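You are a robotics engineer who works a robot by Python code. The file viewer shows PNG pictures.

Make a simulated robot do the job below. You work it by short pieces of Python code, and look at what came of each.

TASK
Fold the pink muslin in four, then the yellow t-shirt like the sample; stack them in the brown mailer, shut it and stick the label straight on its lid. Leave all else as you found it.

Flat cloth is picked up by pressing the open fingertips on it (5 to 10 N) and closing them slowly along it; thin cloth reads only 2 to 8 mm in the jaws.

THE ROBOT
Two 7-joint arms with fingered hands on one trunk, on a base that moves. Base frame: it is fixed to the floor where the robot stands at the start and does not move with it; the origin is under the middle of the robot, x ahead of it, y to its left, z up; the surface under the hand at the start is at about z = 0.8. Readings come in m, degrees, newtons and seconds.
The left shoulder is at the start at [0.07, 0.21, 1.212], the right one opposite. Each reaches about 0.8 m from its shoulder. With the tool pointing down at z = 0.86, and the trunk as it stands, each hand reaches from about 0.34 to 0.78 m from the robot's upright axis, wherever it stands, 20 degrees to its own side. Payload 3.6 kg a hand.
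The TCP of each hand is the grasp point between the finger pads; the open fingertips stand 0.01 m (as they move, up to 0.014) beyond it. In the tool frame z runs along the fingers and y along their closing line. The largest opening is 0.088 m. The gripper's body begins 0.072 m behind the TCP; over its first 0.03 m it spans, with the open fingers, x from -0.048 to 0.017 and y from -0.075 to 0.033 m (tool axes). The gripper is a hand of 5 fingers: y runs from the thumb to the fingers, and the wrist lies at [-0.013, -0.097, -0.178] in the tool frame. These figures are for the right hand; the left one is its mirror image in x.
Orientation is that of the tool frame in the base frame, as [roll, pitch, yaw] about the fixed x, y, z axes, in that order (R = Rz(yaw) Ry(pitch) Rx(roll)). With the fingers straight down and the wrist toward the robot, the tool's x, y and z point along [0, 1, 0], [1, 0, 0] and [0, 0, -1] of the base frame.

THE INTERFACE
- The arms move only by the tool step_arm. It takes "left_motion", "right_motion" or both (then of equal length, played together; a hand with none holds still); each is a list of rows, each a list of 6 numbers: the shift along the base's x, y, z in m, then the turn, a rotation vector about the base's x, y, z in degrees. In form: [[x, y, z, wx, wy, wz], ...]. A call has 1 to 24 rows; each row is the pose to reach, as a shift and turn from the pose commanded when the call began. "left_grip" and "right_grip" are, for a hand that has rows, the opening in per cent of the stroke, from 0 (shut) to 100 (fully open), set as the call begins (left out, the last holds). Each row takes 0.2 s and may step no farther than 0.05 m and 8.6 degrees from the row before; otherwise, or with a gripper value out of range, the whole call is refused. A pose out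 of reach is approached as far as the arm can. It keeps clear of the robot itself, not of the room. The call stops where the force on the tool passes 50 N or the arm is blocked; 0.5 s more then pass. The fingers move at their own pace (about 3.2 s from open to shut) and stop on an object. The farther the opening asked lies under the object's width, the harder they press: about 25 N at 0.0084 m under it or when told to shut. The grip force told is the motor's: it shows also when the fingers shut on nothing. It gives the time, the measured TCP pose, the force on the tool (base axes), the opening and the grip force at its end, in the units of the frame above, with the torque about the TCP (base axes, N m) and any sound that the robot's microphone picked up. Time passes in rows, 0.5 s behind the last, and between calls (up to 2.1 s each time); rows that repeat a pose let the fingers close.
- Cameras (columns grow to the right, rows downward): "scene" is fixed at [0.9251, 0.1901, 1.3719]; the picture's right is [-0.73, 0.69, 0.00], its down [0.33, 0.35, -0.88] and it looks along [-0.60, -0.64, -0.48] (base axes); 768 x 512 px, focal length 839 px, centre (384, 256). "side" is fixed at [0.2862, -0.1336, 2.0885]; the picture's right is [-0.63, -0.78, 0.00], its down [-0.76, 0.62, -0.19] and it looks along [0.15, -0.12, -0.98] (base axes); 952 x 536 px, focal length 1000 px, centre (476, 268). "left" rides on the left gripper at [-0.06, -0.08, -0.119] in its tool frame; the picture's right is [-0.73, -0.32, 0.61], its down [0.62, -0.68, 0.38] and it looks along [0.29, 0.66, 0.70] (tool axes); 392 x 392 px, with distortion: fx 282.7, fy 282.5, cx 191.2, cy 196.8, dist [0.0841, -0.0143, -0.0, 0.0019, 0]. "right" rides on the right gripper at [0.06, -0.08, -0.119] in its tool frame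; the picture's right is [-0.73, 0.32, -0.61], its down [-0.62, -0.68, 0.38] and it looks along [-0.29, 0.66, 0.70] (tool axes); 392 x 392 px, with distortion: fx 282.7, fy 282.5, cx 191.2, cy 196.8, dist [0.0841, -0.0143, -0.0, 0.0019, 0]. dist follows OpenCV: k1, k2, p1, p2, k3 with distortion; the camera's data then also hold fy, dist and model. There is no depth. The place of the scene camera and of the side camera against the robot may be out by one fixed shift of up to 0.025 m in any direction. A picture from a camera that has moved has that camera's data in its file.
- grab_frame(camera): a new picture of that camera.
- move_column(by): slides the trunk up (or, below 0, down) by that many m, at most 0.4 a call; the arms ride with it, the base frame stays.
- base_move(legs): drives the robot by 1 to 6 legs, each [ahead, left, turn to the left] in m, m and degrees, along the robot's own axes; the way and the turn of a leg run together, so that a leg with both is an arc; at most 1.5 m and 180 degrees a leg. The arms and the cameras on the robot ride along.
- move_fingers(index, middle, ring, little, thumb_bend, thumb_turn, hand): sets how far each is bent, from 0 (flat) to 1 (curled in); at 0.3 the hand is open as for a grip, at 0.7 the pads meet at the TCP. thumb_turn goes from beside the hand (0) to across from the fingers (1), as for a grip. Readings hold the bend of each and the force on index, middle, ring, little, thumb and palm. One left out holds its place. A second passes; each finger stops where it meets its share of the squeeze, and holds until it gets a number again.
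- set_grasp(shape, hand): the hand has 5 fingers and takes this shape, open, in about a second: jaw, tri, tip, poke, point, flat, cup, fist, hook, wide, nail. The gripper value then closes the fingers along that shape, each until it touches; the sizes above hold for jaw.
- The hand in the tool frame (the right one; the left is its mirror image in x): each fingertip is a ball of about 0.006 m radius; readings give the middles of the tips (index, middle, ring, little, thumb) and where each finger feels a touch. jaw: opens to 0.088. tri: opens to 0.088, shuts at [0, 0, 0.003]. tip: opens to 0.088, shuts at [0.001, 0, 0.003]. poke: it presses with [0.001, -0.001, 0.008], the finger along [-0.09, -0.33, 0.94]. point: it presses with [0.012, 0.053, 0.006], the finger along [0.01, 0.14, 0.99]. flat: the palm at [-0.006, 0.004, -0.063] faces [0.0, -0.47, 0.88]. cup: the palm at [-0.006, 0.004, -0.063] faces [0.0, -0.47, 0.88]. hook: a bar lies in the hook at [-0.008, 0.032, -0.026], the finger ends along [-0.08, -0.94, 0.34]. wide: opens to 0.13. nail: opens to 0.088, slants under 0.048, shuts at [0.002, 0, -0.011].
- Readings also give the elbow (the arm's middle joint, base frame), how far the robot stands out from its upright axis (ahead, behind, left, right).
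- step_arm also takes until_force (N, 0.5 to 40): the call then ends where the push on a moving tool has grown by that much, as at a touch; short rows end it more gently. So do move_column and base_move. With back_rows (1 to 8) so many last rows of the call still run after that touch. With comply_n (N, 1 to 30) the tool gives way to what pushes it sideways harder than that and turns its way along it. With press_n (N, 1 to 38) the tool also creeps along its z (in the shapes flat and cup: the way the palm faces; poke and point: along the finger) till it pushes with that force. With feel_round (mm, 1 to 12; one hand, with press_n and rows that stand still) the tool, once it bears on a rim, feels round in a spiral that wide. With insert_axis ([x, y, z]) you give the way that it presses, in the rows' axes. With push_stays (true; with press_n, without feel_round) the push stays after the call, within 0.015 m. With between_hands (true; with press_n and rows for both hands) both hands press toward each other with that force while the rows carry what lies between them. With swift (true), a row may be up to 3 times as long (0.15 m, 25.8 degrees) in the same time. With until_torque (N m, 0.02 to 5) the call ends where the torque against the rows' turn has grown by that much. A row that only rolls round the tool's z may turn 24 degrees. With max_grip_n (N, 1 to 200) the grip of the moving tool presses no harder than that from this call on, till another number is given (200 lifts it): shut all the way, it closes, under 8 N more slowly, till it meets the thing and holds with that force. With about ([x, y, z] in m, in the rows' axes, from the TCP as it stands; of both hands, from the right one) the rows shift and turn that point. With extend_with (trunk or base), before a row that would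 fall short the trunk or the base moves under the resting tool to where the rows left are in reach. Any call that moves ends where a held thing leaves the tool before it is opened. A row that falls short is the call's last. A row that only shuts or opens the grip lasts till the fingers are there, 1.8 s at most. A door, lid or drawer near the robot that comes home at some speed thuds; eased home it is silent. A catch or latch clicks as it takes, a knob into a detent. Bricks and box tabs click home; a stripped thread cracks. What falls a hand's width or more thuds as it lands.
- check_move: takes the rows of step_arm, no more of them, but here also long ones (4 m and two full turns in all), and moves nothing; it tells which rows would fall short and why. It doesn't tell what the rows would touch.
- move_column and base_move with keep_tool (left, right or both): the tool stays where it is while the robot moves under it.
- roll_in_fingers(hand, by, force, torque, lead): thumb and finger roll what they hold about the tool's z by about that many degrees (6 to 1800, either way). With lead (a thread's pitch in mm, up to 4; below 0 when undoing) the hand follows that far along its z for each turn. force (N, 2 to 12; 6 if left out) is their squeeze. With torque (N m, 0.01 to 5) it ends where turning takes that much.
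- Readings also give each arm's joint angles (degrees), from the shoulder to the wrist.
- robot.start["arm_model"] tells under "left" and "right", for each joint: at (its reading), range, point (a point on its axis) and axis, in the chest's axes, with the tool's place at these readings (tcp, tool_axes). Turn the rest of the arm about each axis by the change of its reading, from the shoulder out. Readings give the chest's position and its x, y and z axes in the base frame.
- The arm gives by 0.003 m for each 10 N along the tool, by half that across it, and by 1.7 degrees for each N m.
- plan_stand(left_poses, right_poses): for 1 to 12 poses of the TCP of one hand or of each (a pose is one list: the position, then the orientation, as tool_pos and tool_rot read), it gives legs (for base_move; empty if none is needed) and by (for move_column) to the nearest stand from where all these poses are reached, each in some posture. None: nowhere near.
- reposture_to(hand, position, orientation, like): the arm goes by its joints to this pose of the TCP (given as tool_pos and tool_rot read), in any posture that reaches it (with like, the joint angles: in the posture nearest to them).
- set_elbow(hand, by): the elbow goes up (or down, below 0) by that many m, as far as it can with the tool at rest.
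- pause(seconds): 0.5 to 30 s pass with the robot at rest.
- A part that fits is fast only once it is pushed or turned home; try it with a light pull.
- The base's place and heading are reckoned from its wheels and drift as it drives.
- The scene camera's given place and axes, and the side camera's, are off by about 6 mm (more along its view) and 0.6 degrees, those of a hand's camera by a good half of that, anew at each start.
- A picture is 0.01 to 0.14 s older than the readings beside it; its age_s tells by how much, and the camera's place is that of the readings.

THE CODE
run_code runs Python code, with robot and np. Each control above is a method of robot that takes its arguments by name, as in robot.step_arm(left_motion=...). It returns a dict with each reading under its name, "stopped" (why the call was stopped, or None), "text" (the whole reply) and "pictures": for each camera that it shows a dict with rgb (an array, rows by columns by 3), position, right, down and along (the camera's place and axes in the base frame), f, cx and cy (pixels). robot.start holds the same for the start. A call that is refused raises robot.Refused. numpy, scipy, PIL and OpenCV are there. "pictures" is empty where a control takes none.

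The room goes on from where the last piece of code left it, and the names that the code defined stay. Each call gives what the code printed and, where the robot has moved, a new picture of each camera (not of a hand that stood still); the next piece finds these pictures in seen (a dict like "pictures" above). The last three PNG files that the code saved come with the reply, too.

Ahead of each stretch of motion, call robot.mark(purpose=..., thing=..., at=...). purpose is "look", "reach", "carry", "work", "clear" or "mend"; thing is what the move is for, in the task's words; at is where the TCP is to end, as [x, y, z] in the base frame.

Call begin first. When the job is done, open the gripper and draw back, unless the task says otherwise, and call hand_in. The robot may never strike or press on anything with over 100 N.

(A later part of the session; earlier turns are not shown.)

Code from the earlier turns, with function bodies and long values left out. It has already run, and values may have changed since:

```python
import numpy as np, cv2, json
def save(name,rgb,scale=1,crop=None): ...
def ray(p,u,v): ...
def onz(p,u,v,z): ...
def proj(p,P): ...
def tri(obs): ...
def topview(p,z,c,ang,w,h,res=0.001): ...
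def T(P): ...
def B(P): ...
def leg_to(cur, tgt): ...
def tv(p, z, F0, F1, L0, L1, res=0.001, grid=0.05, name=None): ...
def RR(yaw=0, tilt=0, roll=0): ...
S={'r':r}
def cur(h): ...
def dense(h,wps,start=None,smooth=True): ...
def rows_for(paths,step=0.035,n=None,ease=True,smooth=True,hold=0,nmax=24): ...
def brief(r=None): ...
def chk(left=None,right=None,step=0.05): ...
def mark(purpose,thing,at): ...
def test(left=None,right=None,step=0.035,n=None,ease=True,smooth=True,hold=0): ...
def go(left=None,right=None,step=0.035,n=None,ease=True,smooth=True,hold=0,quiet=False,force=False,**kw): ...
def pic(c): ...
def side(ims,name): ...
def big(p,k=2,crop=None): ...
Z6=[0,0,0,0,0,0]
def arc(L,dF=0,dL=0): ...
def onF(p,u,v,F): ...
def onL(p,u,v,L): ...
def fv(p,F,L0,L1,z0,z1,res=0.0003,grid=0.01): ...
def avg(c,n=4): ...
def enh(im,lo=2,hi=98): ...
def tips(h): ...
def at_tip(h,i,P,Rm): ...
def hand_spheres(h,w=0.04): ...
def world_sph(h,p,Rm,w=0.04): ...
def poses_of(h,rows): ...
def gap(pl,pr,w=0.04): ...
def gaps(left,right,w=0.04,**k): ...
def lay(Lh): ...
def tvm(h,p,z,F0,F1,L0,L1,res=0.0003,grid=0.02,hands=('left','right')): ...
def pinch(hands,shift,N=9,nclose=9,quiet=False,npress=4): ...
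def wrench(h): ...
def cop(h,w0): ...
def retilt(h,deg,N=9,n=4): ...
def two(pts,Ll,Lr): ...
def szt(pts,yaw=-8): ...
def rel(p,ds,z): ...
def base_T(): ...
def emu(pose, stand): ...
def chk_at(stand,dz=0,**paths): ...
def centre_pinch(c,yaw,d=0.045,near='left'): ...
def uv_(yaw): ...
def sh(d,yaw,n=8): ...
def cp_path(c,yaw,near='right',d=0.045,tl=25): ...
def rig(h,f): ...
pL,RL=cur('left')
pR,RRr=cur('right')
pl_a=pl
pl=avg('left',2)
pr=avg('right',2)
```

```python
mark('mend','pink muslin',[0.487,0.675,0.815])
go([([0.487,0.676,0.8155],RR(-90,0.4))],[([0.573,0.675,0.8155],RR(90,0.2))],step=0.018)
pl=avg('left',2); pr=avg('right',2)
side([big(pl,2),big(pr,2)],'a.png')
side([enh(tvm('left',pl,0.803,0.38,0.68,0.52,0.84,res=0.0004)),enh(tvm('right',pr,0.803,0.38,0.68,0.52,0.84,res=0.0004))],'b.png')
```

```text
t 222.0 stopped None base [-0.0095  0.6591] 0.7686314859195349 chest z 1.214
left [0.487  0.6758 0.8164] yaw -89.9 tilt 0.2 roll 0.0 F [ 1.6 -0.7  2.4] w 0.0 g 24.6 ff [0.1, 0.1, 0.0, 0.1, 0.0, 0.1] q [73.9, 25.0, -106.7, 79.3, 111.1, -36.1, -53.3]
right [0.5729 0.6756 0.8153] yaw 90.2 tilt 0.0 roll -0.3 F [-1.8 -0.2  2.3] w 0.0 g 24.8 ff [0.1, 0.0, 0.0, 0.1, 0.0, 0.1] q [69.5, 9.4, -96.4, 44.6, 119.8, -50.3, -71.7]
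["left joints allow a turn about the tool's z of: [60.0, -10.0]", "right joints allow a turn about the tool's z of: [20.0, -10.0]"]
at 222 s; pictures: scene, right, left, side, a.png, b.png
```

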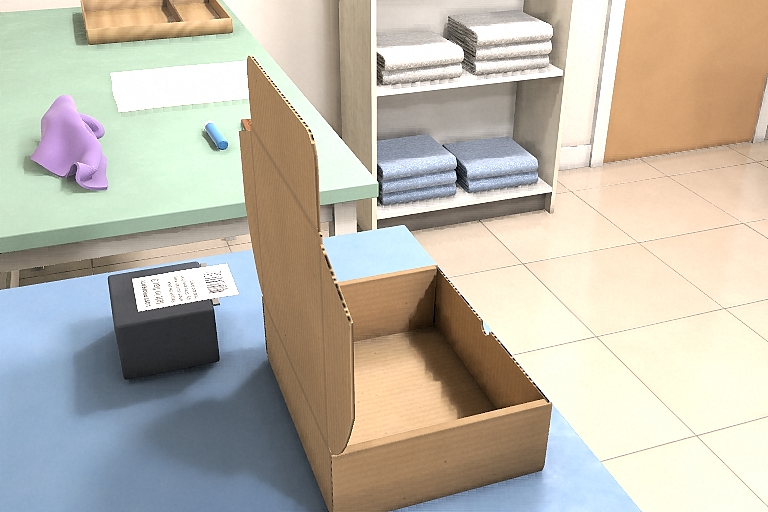

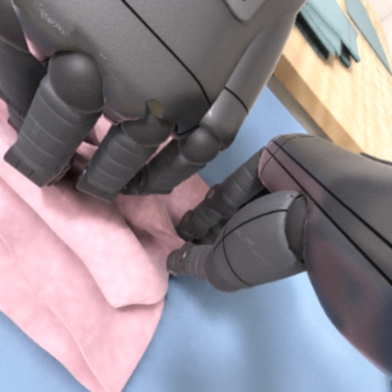

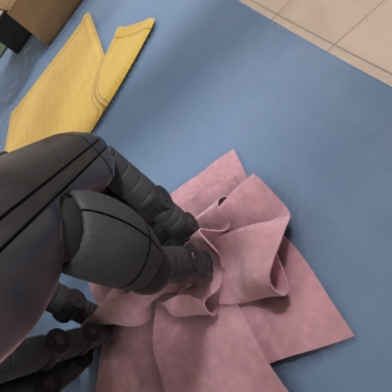

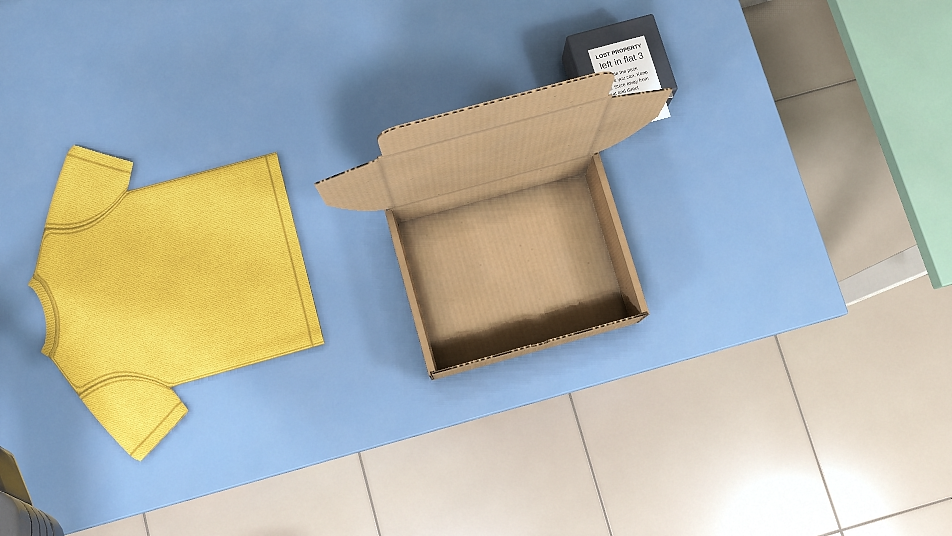

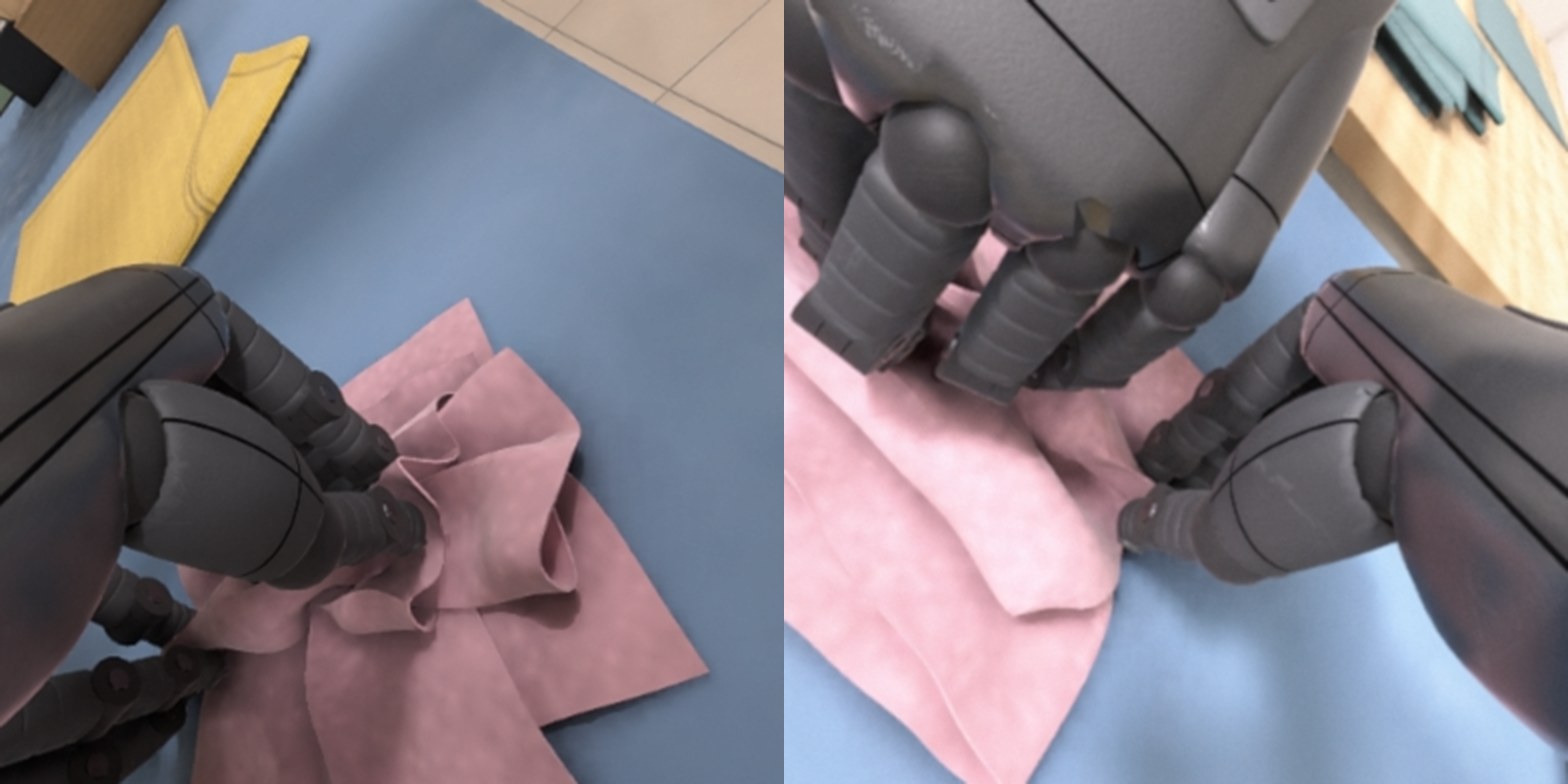

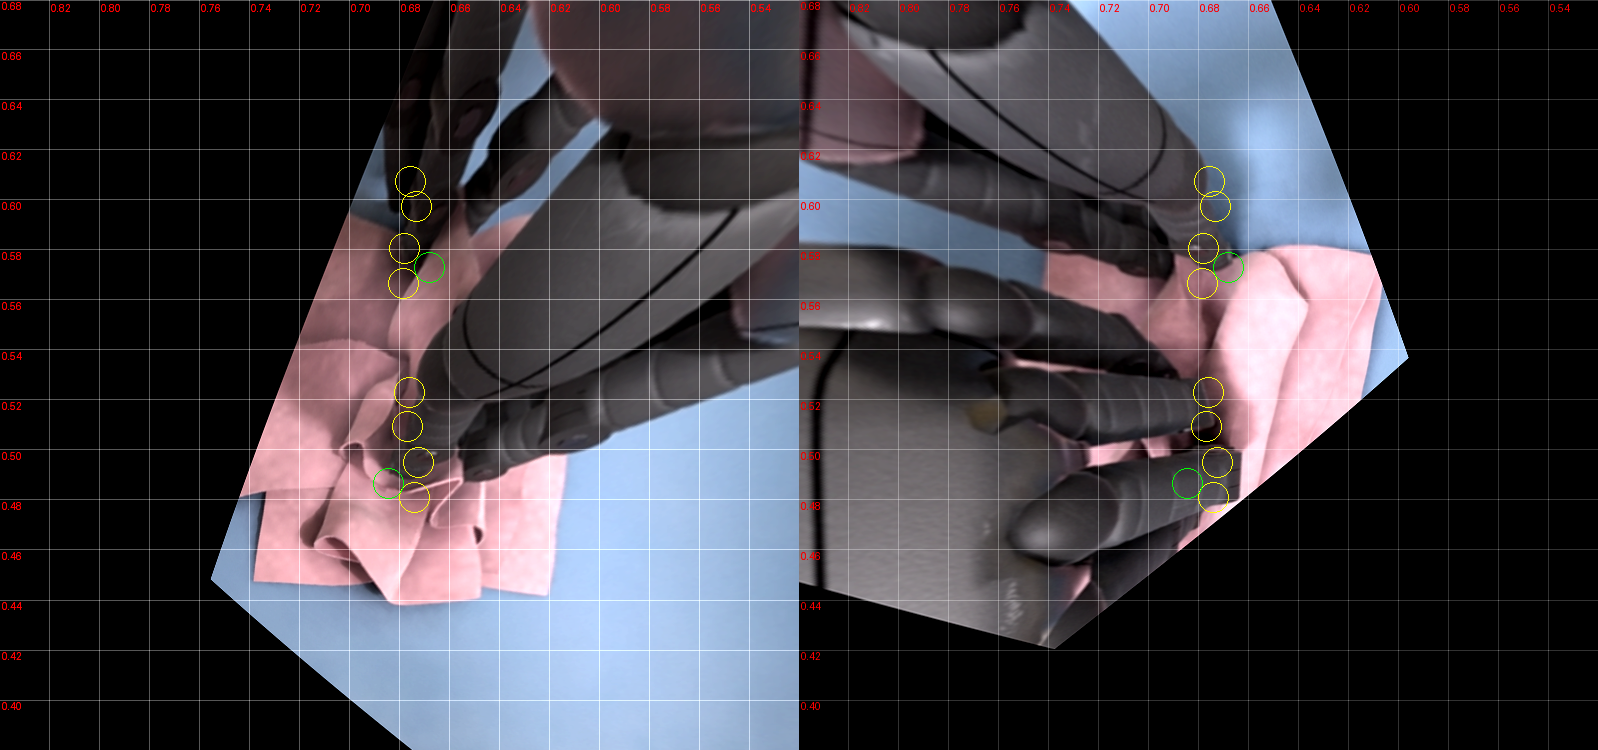

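```python
L_=[([0.487,0.679,0.822],RR(-90,0)),([0.495,0.70,0.858],RR(-90,-2)),([0.512,0.748,0.85],RR(-90,-4))]
R_=[([0.573,0.672,0.822],RR(90,0)),([0.562,0.652,0.858],RR(90,-2)),([0.512,0.607,0.85],RR(90,-4))]
rows,ok,t=test(L_,R_,n=8); print(ok,t,gaps(L_,R_,w=0.03,n=8))
for k in rows: rows[k]=[Z6]*2+rows[k]
mark('mend','pink muslin',L_[-1][0])
S['r']=robot.step_arm(**rows,left_grip=32,right_grip=32); brief()
pl=avg('left',2); pr=avg('right',2)
side([big(pl,2),big(pr,2)],'a.png')
side([enh(tvm('left',pl,0.803,0.38,0.68,0.52,0.84,res=0.0004)),enh(tvm('right',pr,0.803,0.38,0.68,0.52,0.84,res=0.0004))],'b.png')
```

```text
True ['every row is in reach'] [0.019, 0.014, 0.007, 0.0, 0.001, 0.024, 0.047, 0.059]
t 225.3 stopped None base [-0.0096  0.6591] 0.7686314859195349 chest z 1.2134
left [0.512  0.7481 0.8493] yaw -89.9 tilt -3.8 roll 0.0 F [ 0.2 -1.4  0.5] w 0.0266 g 0.0 ff [0.0, 0.1, 0.1, 0.1, 0.0, 0.1] q [78.5, 32.5, -105.5, 79.9, 113.9, -44.8, -58.2]
right [0.5119 0.6066 0.85  ] yaw 89.8 tilt -3.7 roll -0.1 F [ 0.2 -0.4  0.2] w 0.0282 g 0.0 ff [0.0, 0.1, 0.1, 0.0, 0.0, 0.0] q [78.2, 30.5, -105.0, 80.5, 110.8, -43.3, -52.8]
["left joints allow a turn about the tool's z of: [50.0, -20.0]", "right joints allow a turn about the tool's z of: [20.0, -50.0]"]
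at 225 s; pictures: scene, right, left, side, a.png, b.png
```

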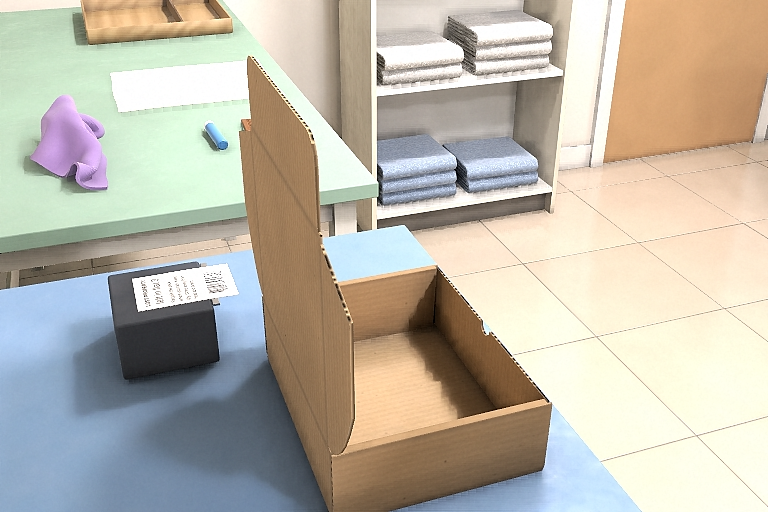

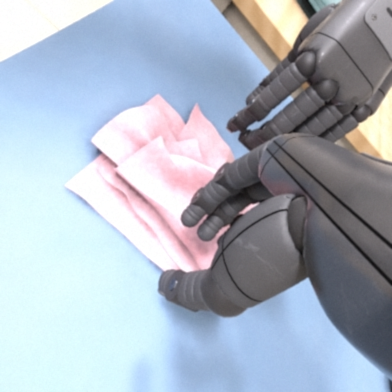

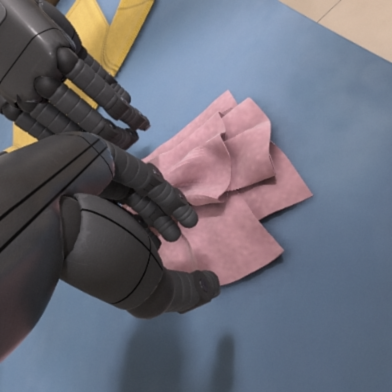

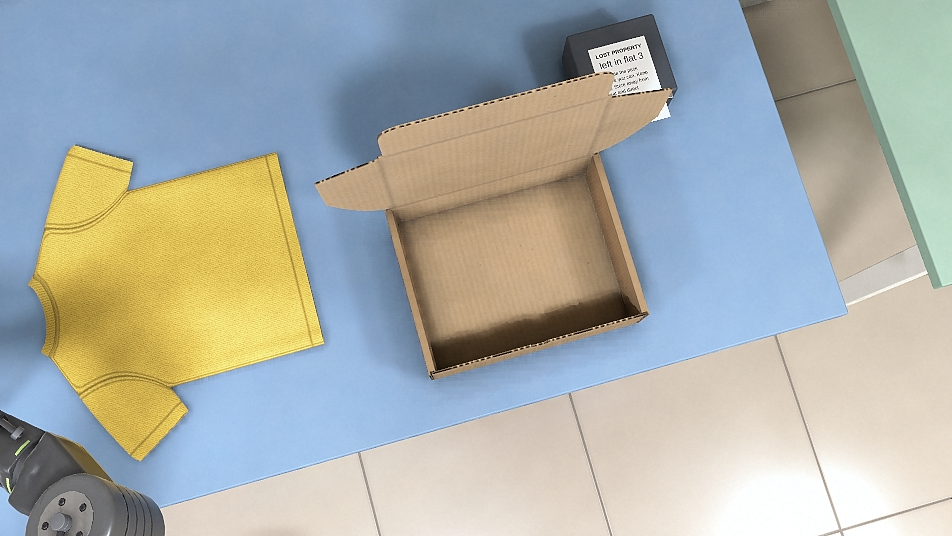

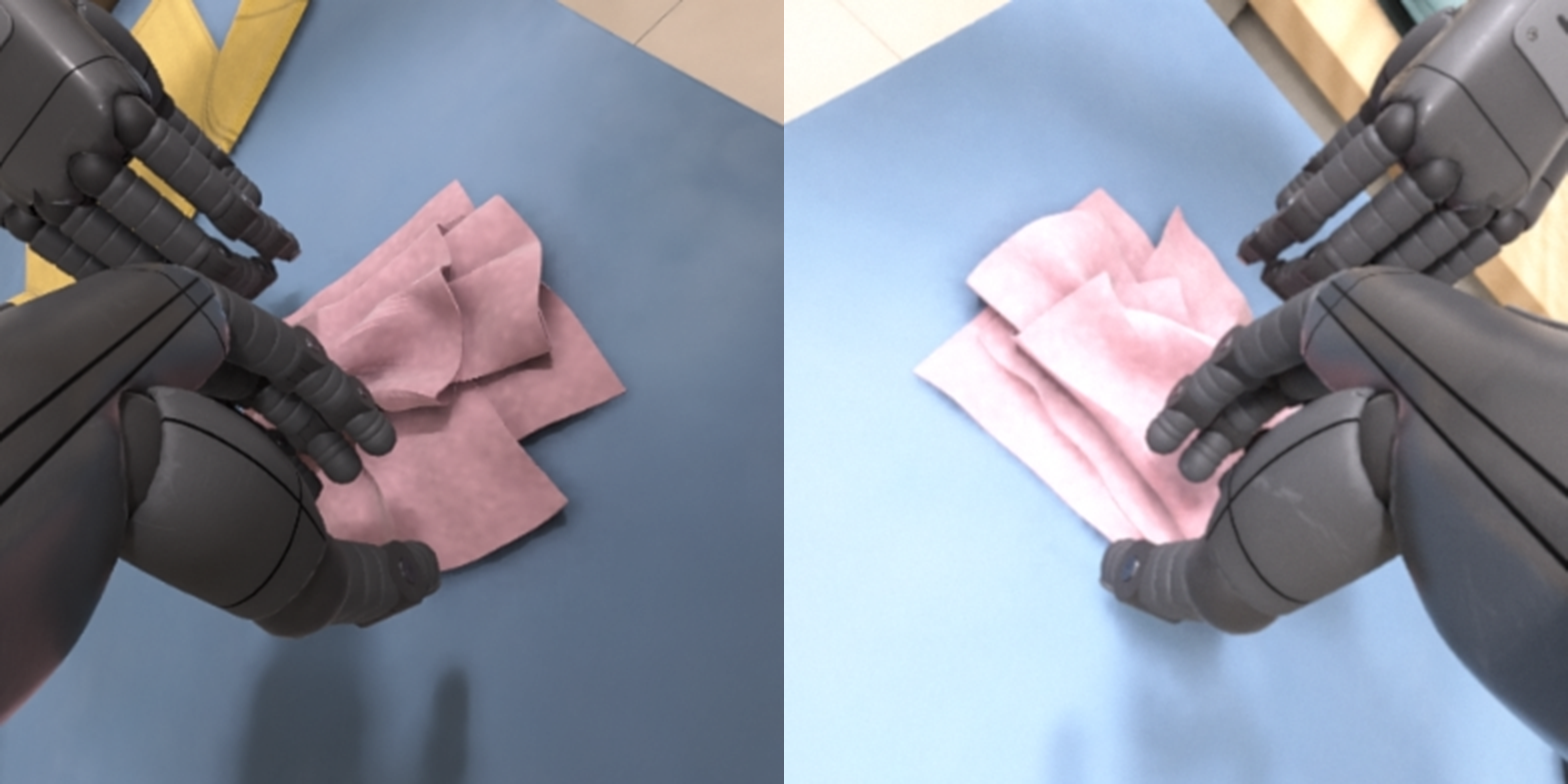

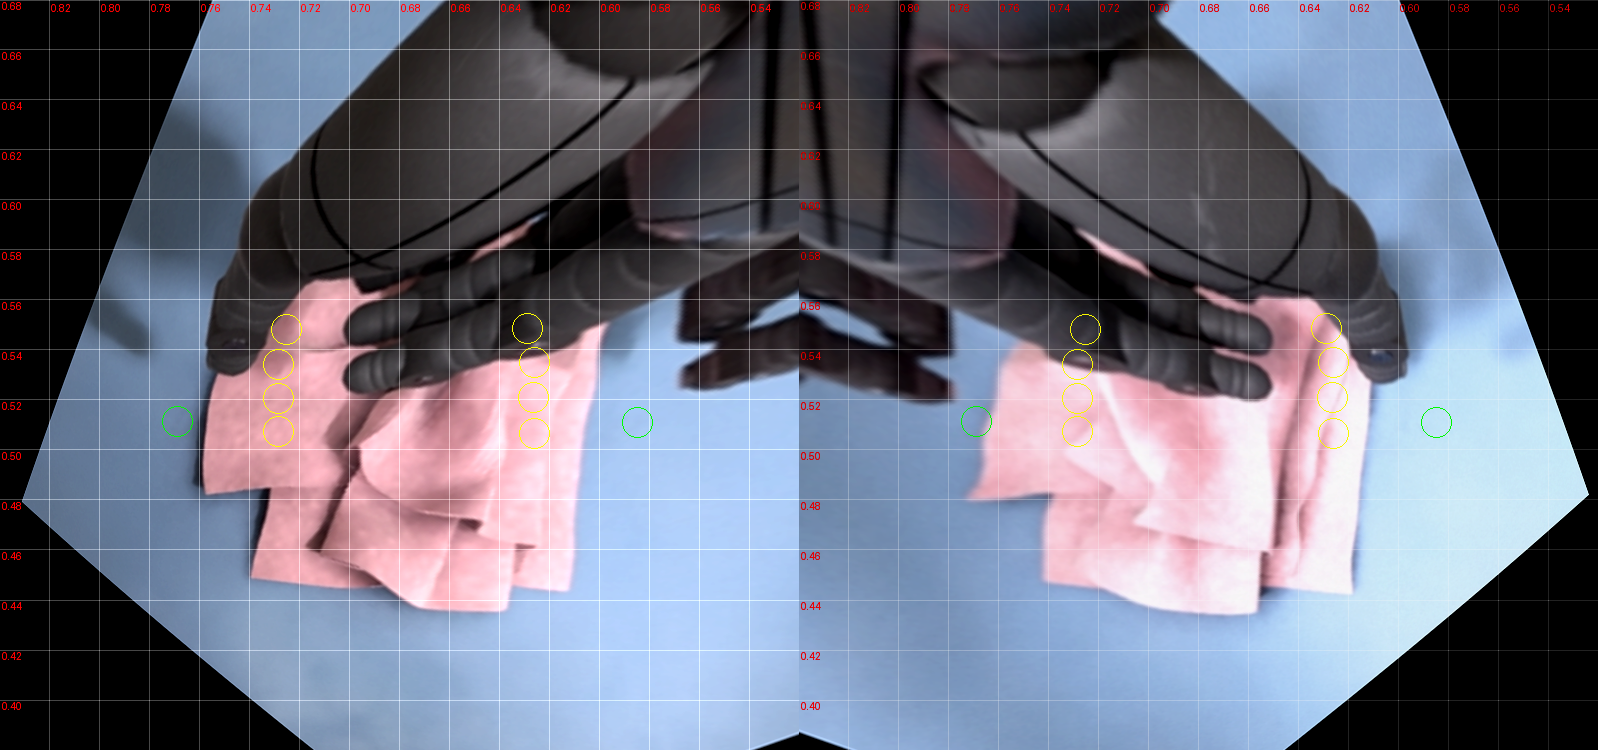

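```python
_go=go
def go(left=None,right=None,w=0.05,mingap=0.008,**k):
    if left is not None and right is not None:
        g=min(gaps(left,right,w=w,**{a:k[a] for a in ('step','n','ease') if a in k}))
        if g<mingap: raise RuntimeError('hands too near %.3f'%g)
    return _go(left,right,**k)
L_=[([0.515,0.7385,0.835],RR(-90,-4)),([0.515,0.7385,0.8135],RR(-90,-4))]
R_=[([0.515,0.6125,0.835],RR(90,-4)),([0.515,0.6125,0.8135],RR(90,-4))]
mark('mend','pink muslin',L_[-1][0])
go(L_,R_,w=0.03,step=0.015,quiet=True)
S['r']=robot.step_arm(left_motion=[Z6]*2,right_motion=[Z6]*2,press_n=3.5); brief()
pl0=pic('left'); pr0=pic('right')
pL,RL=cur('left'); pR,RRr=cur('right')
L_=[(pL+[0,0.085,0],RL)]; R_=[(pR-[0,0.083,0],RRr)]
mark('mend','pink muslin',L_[-1][0])
go(L_,R_,w=0.03,step=0.013,press_n=3)
pl=avg('left',2); pr=avg('right',2)
side([big(pl0,2),big(pr0,2)],'c.png')
side([big(pl,2),big(pr,2)],'a.png')
side([enh(tvm('left',pl,0.803,0.38,0.68,0.5,0.86,res=0.00045)),enh(tvm('right',pr,0.803,0.38,0.68,0.5,0.86,res=0.00045))],'b.png')
```

```text
t 227.4 stopped None base [-0.0096  0.6591] 0.7686314859195349 chest z 1.2145
left [0.5152 0.7386 0.8132] yaw -89.9 tilt -4.3 roll 0.2 F [-0.1 -1.1  1.7] w 0.0266 g 0.0 ff [0.0, 0.1, 0.0, 0.0, 0.1, 0.1] q [74.6, 28.3, -106.3, 73.5, 114.5, -42.6, -61.5]
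right [0.515  0.6121 0.8125] yaw 90.4 tilt -4.1 roll 0.2 F [-0.9 -0.1  2.5] w 0.0285 g 0.0 ff [0.1, 0.1, 0.0, 0.0, 0.1, 0.0] q [74.0, 26.6, -105.6, 73.3, 112.7, -42.0, -58.2]
["left joints allow a turn about the tool's z of: [50.0, -20.0]", "right joints allow a turn about the tool's z of: [20.0, -50.0]"]
t 229.6 stopped None base [-0.0096  0.6591] 0.7686314859195349 chest z 1.2145
left [0.5146 0.8237 0.812 ] yaw -89.9 tilt -4.3 roll 0.2 F [-1.1 -0.8  1.3] w 0.0266 g 0.1 ff [0.3, 0.0, 0.0, 0.0, 0.1, 0.0] q [71.7, 38.6, -101.5, 73.8, 116.4, -48.1, -72.1]
right [0.515  0.5301 0.8113] yaw 90.4 tilt -3.9 roll 0.2 F [-0.9  1.5  3.8] w 0.0291 g 0.1 ff [1.9, 1.8, 0.0, 0.0, 0.1, 0.0] q [71.2, 37.2, -101.0, 75.0, 114.5, -46.8, -68.0]
["left joints allow a turn about the tool's z of: [50.0, -20.0]", "right joints allow a turn about the tool's z of: [20.0, -50.0]"]
at 230 s; pictures: scene, right, left, side, c.png, a.png, b.png
```

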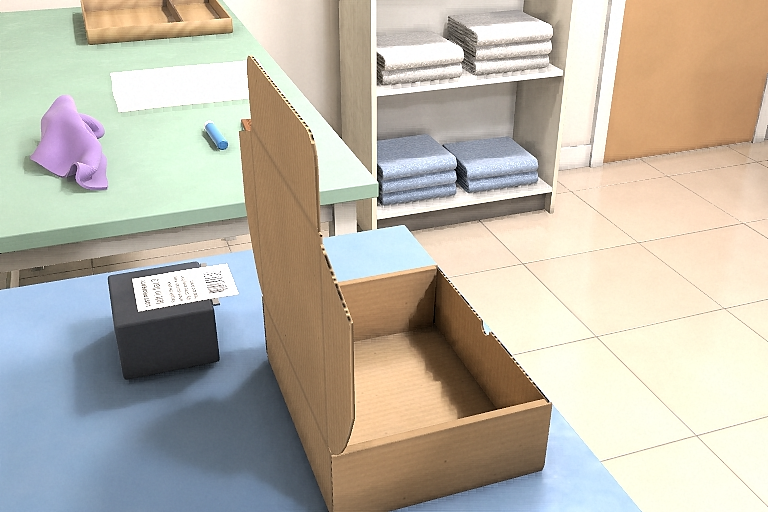

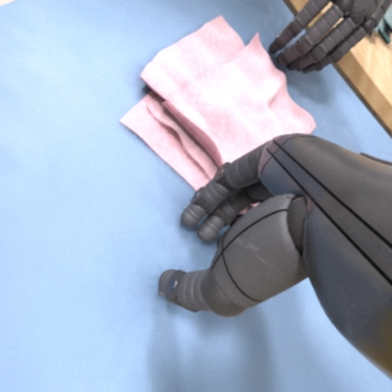

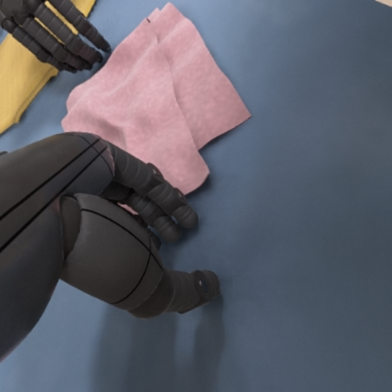

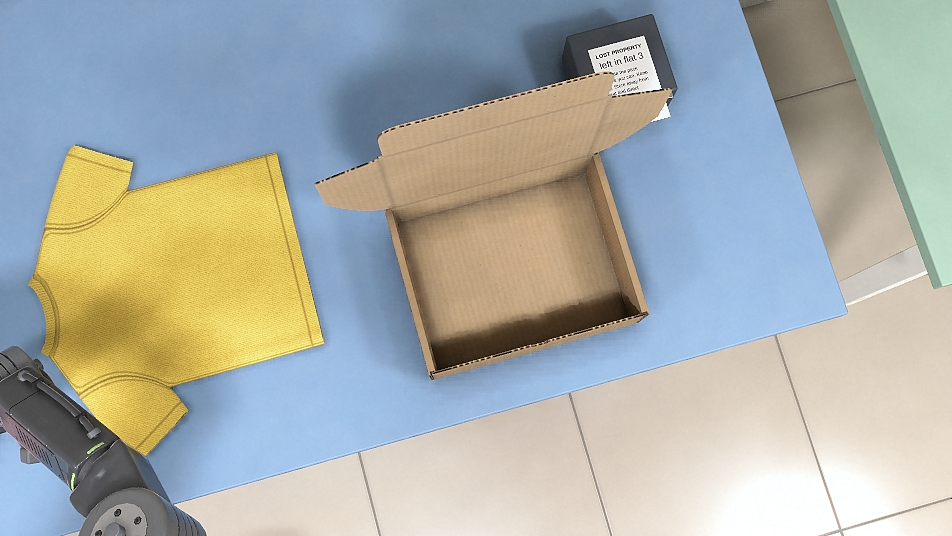

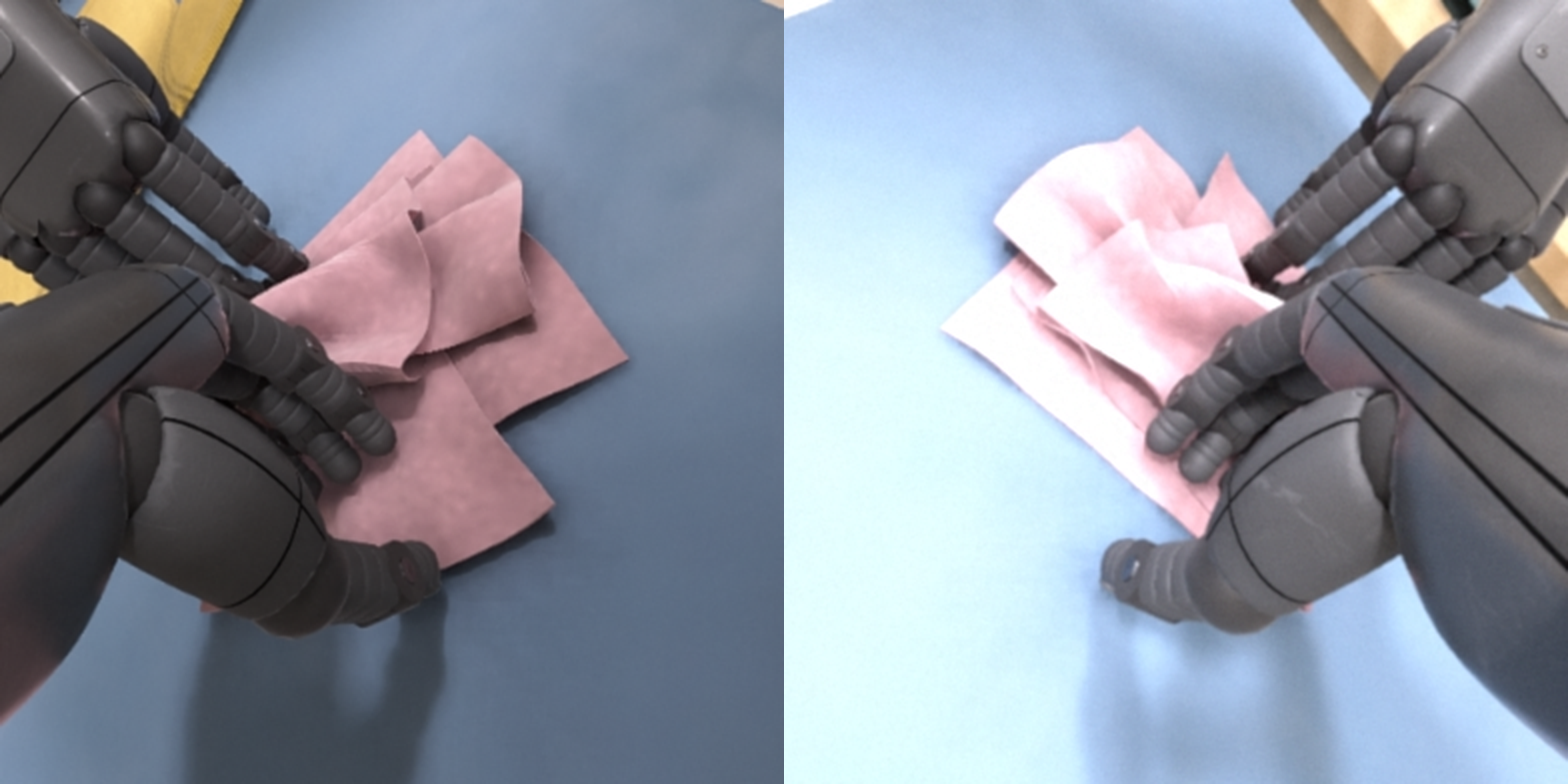

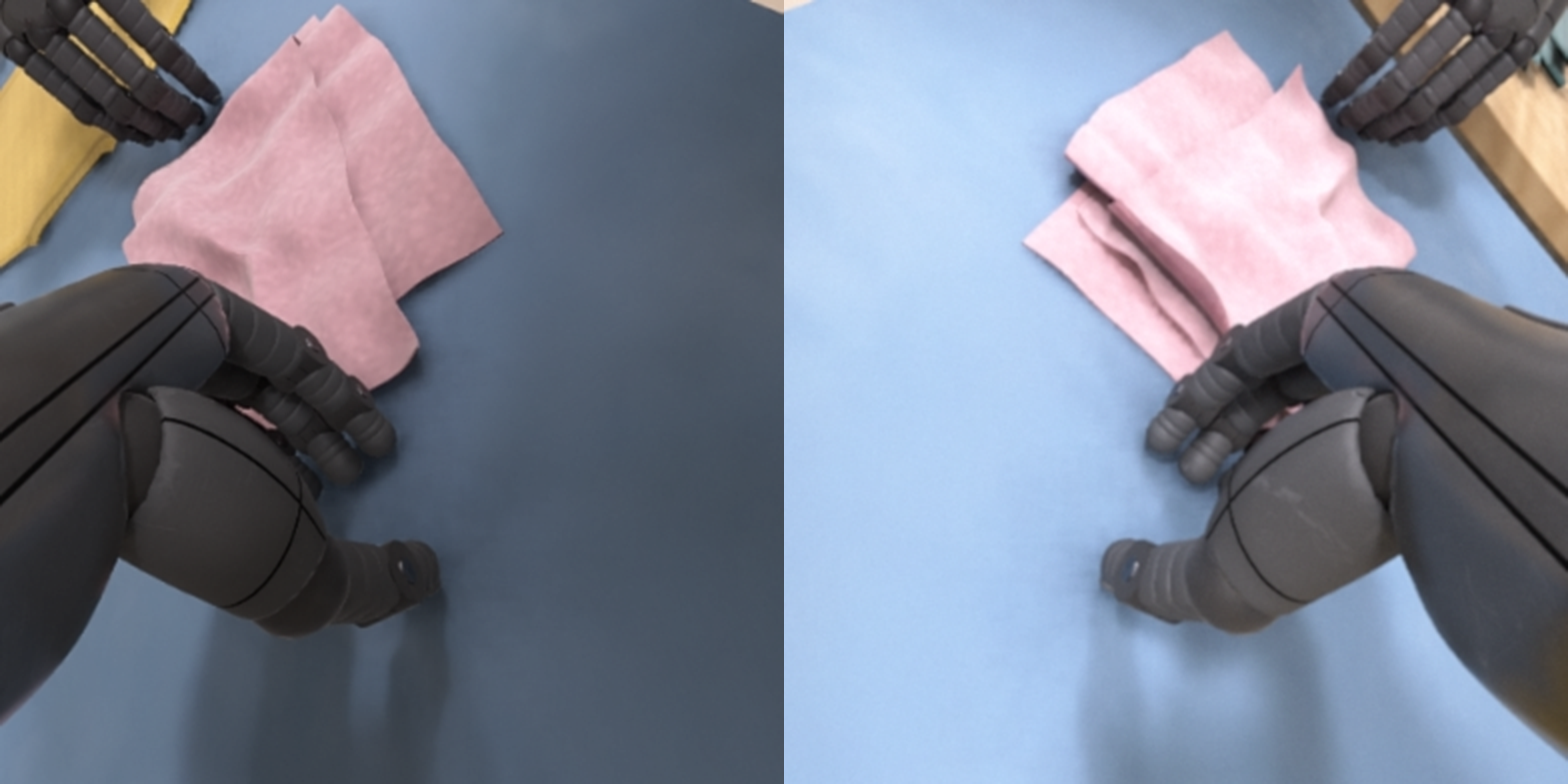

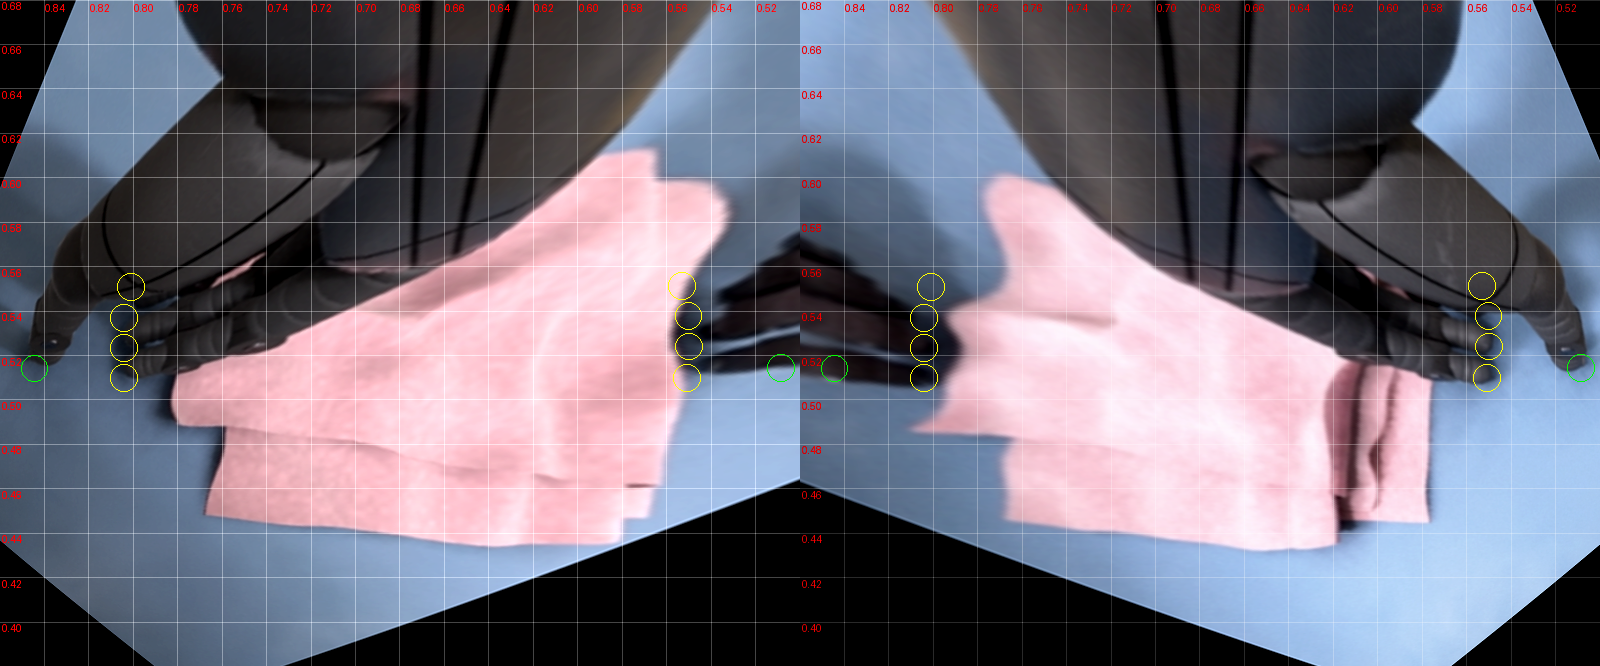

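```python
pL,RL=cur('left'); pR,RRr=cur('right')
L_=[([0.513,0.815,0.836],RR(-90,-3)),([0.508,0.715,0.838],RR(-90,0)),([0.508,0.705,0.8145],RR(-90,0))]
R_=[([0.518,0.532,0.83],RR(90,-4)),([0.538,0.566,0.83],RR(90,-4)),([0.54,0.5735,0.8135],RR(90,-4))]
mark('mend','pink muslin',L_[-1][0])
go(L_,R_,w=0.03,step=0.028,quiet=True)
S['r']=robot.step_arm(left_motion=[Z6]*3,right_motion=[Z6]*3,press_n=5.5); brief()
pl0=pic('left'); pr0=pic('right')
pL,RL=cur('left'); pR,RRr=cur('right')
L_=[(pL+[0,0.092,0],RL)]; R_=[(pR-[0,0.002,0],RRr)]
mark('mend','pink muslin',L_[-1][0])
go(L_,R_,w=0.03,step=0.011,press_n=5.5)
pl=avg('left',2); pr=avg('right',2)
side([big(pl0,2),big(pr0,2)],'c.png')
side([big(pl,2),big(pr,2)],'a.png')
side([enh(tvm('left',pl,0.803,0.38,0.68,0.52,0.88,res=0.00045)),enh(tvm('right',pr,0.803,0.38,0.68,0.52,0.88,res=0.00045))],'b.png')
```

```text
t 232.6 stopped None base [-0.0096  0.6591] 0.7686314859195349 chest z 1.2128
left [0.5077 0.7046 0.8122] yaw -89.9 tilt -0.1 roll 0.0 F [ 0.3 -0.4  1.7] w 0.0266 g 0.1 ff [0.0, 0.0, 0.0, 0.0, 0.1, 0.0] q [71.4, 26.7, -102.2, 73.9, 113.5, -41.2, -60.8]
right [0.5402 0.5725 0.8125] yaw 89.8 tilt -4.4 roll 0.0 F [-1.9 -1.7  5.4] w 0.0282 g 0.2 ff [0.0, 0.0, 0.1, 0.0, 0.0, 0.0] q [71.3, 28.6, -99.5, 66.8, 113.7, -48.2, -65.7]
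["left joints allow a turn about the tool's z of: [50.0, -20.0]", "right joints allow a turn about the tool's z of: [20.0, -40.0]"]
t 235.4 stopped None base [-0.0096  0.6591] 0.7686314859195349 chest z 1.2128
left [0.5081 0.7961 0.8107] yaw -89.9 tilt 0.2 roll 0.1 F [ 0.2 -2.7  8.2] w 0.0278 g 0.0 ff [0.1, 0.1, 0.0, 0.0, 0.0, 0.0] q [67.8, 38.0, -96.4, 74.7, 116.3, -47.5, -72.4]
right [0.5397 0.5713 0.8128] yaw 89.8 tilt -4.2 roll 0.0 F [-1.  -0.4  6.9] w 0.0278 g 0.0 ff [0.1, 0.1, 0.0, 0.0, 0.0, 0.1] q [71.1, 28.7, -99.2, 66.6, 113.7, -48.4, -66.0]
["left joints allow a turn about the tool's z of: [50.0, -20.0]", "right joints allow a turn about the tool's z of: [20.0, -40.0]"]
at 236 s; pictures: scene, right, left, side, c.png, a.png, b.png
```

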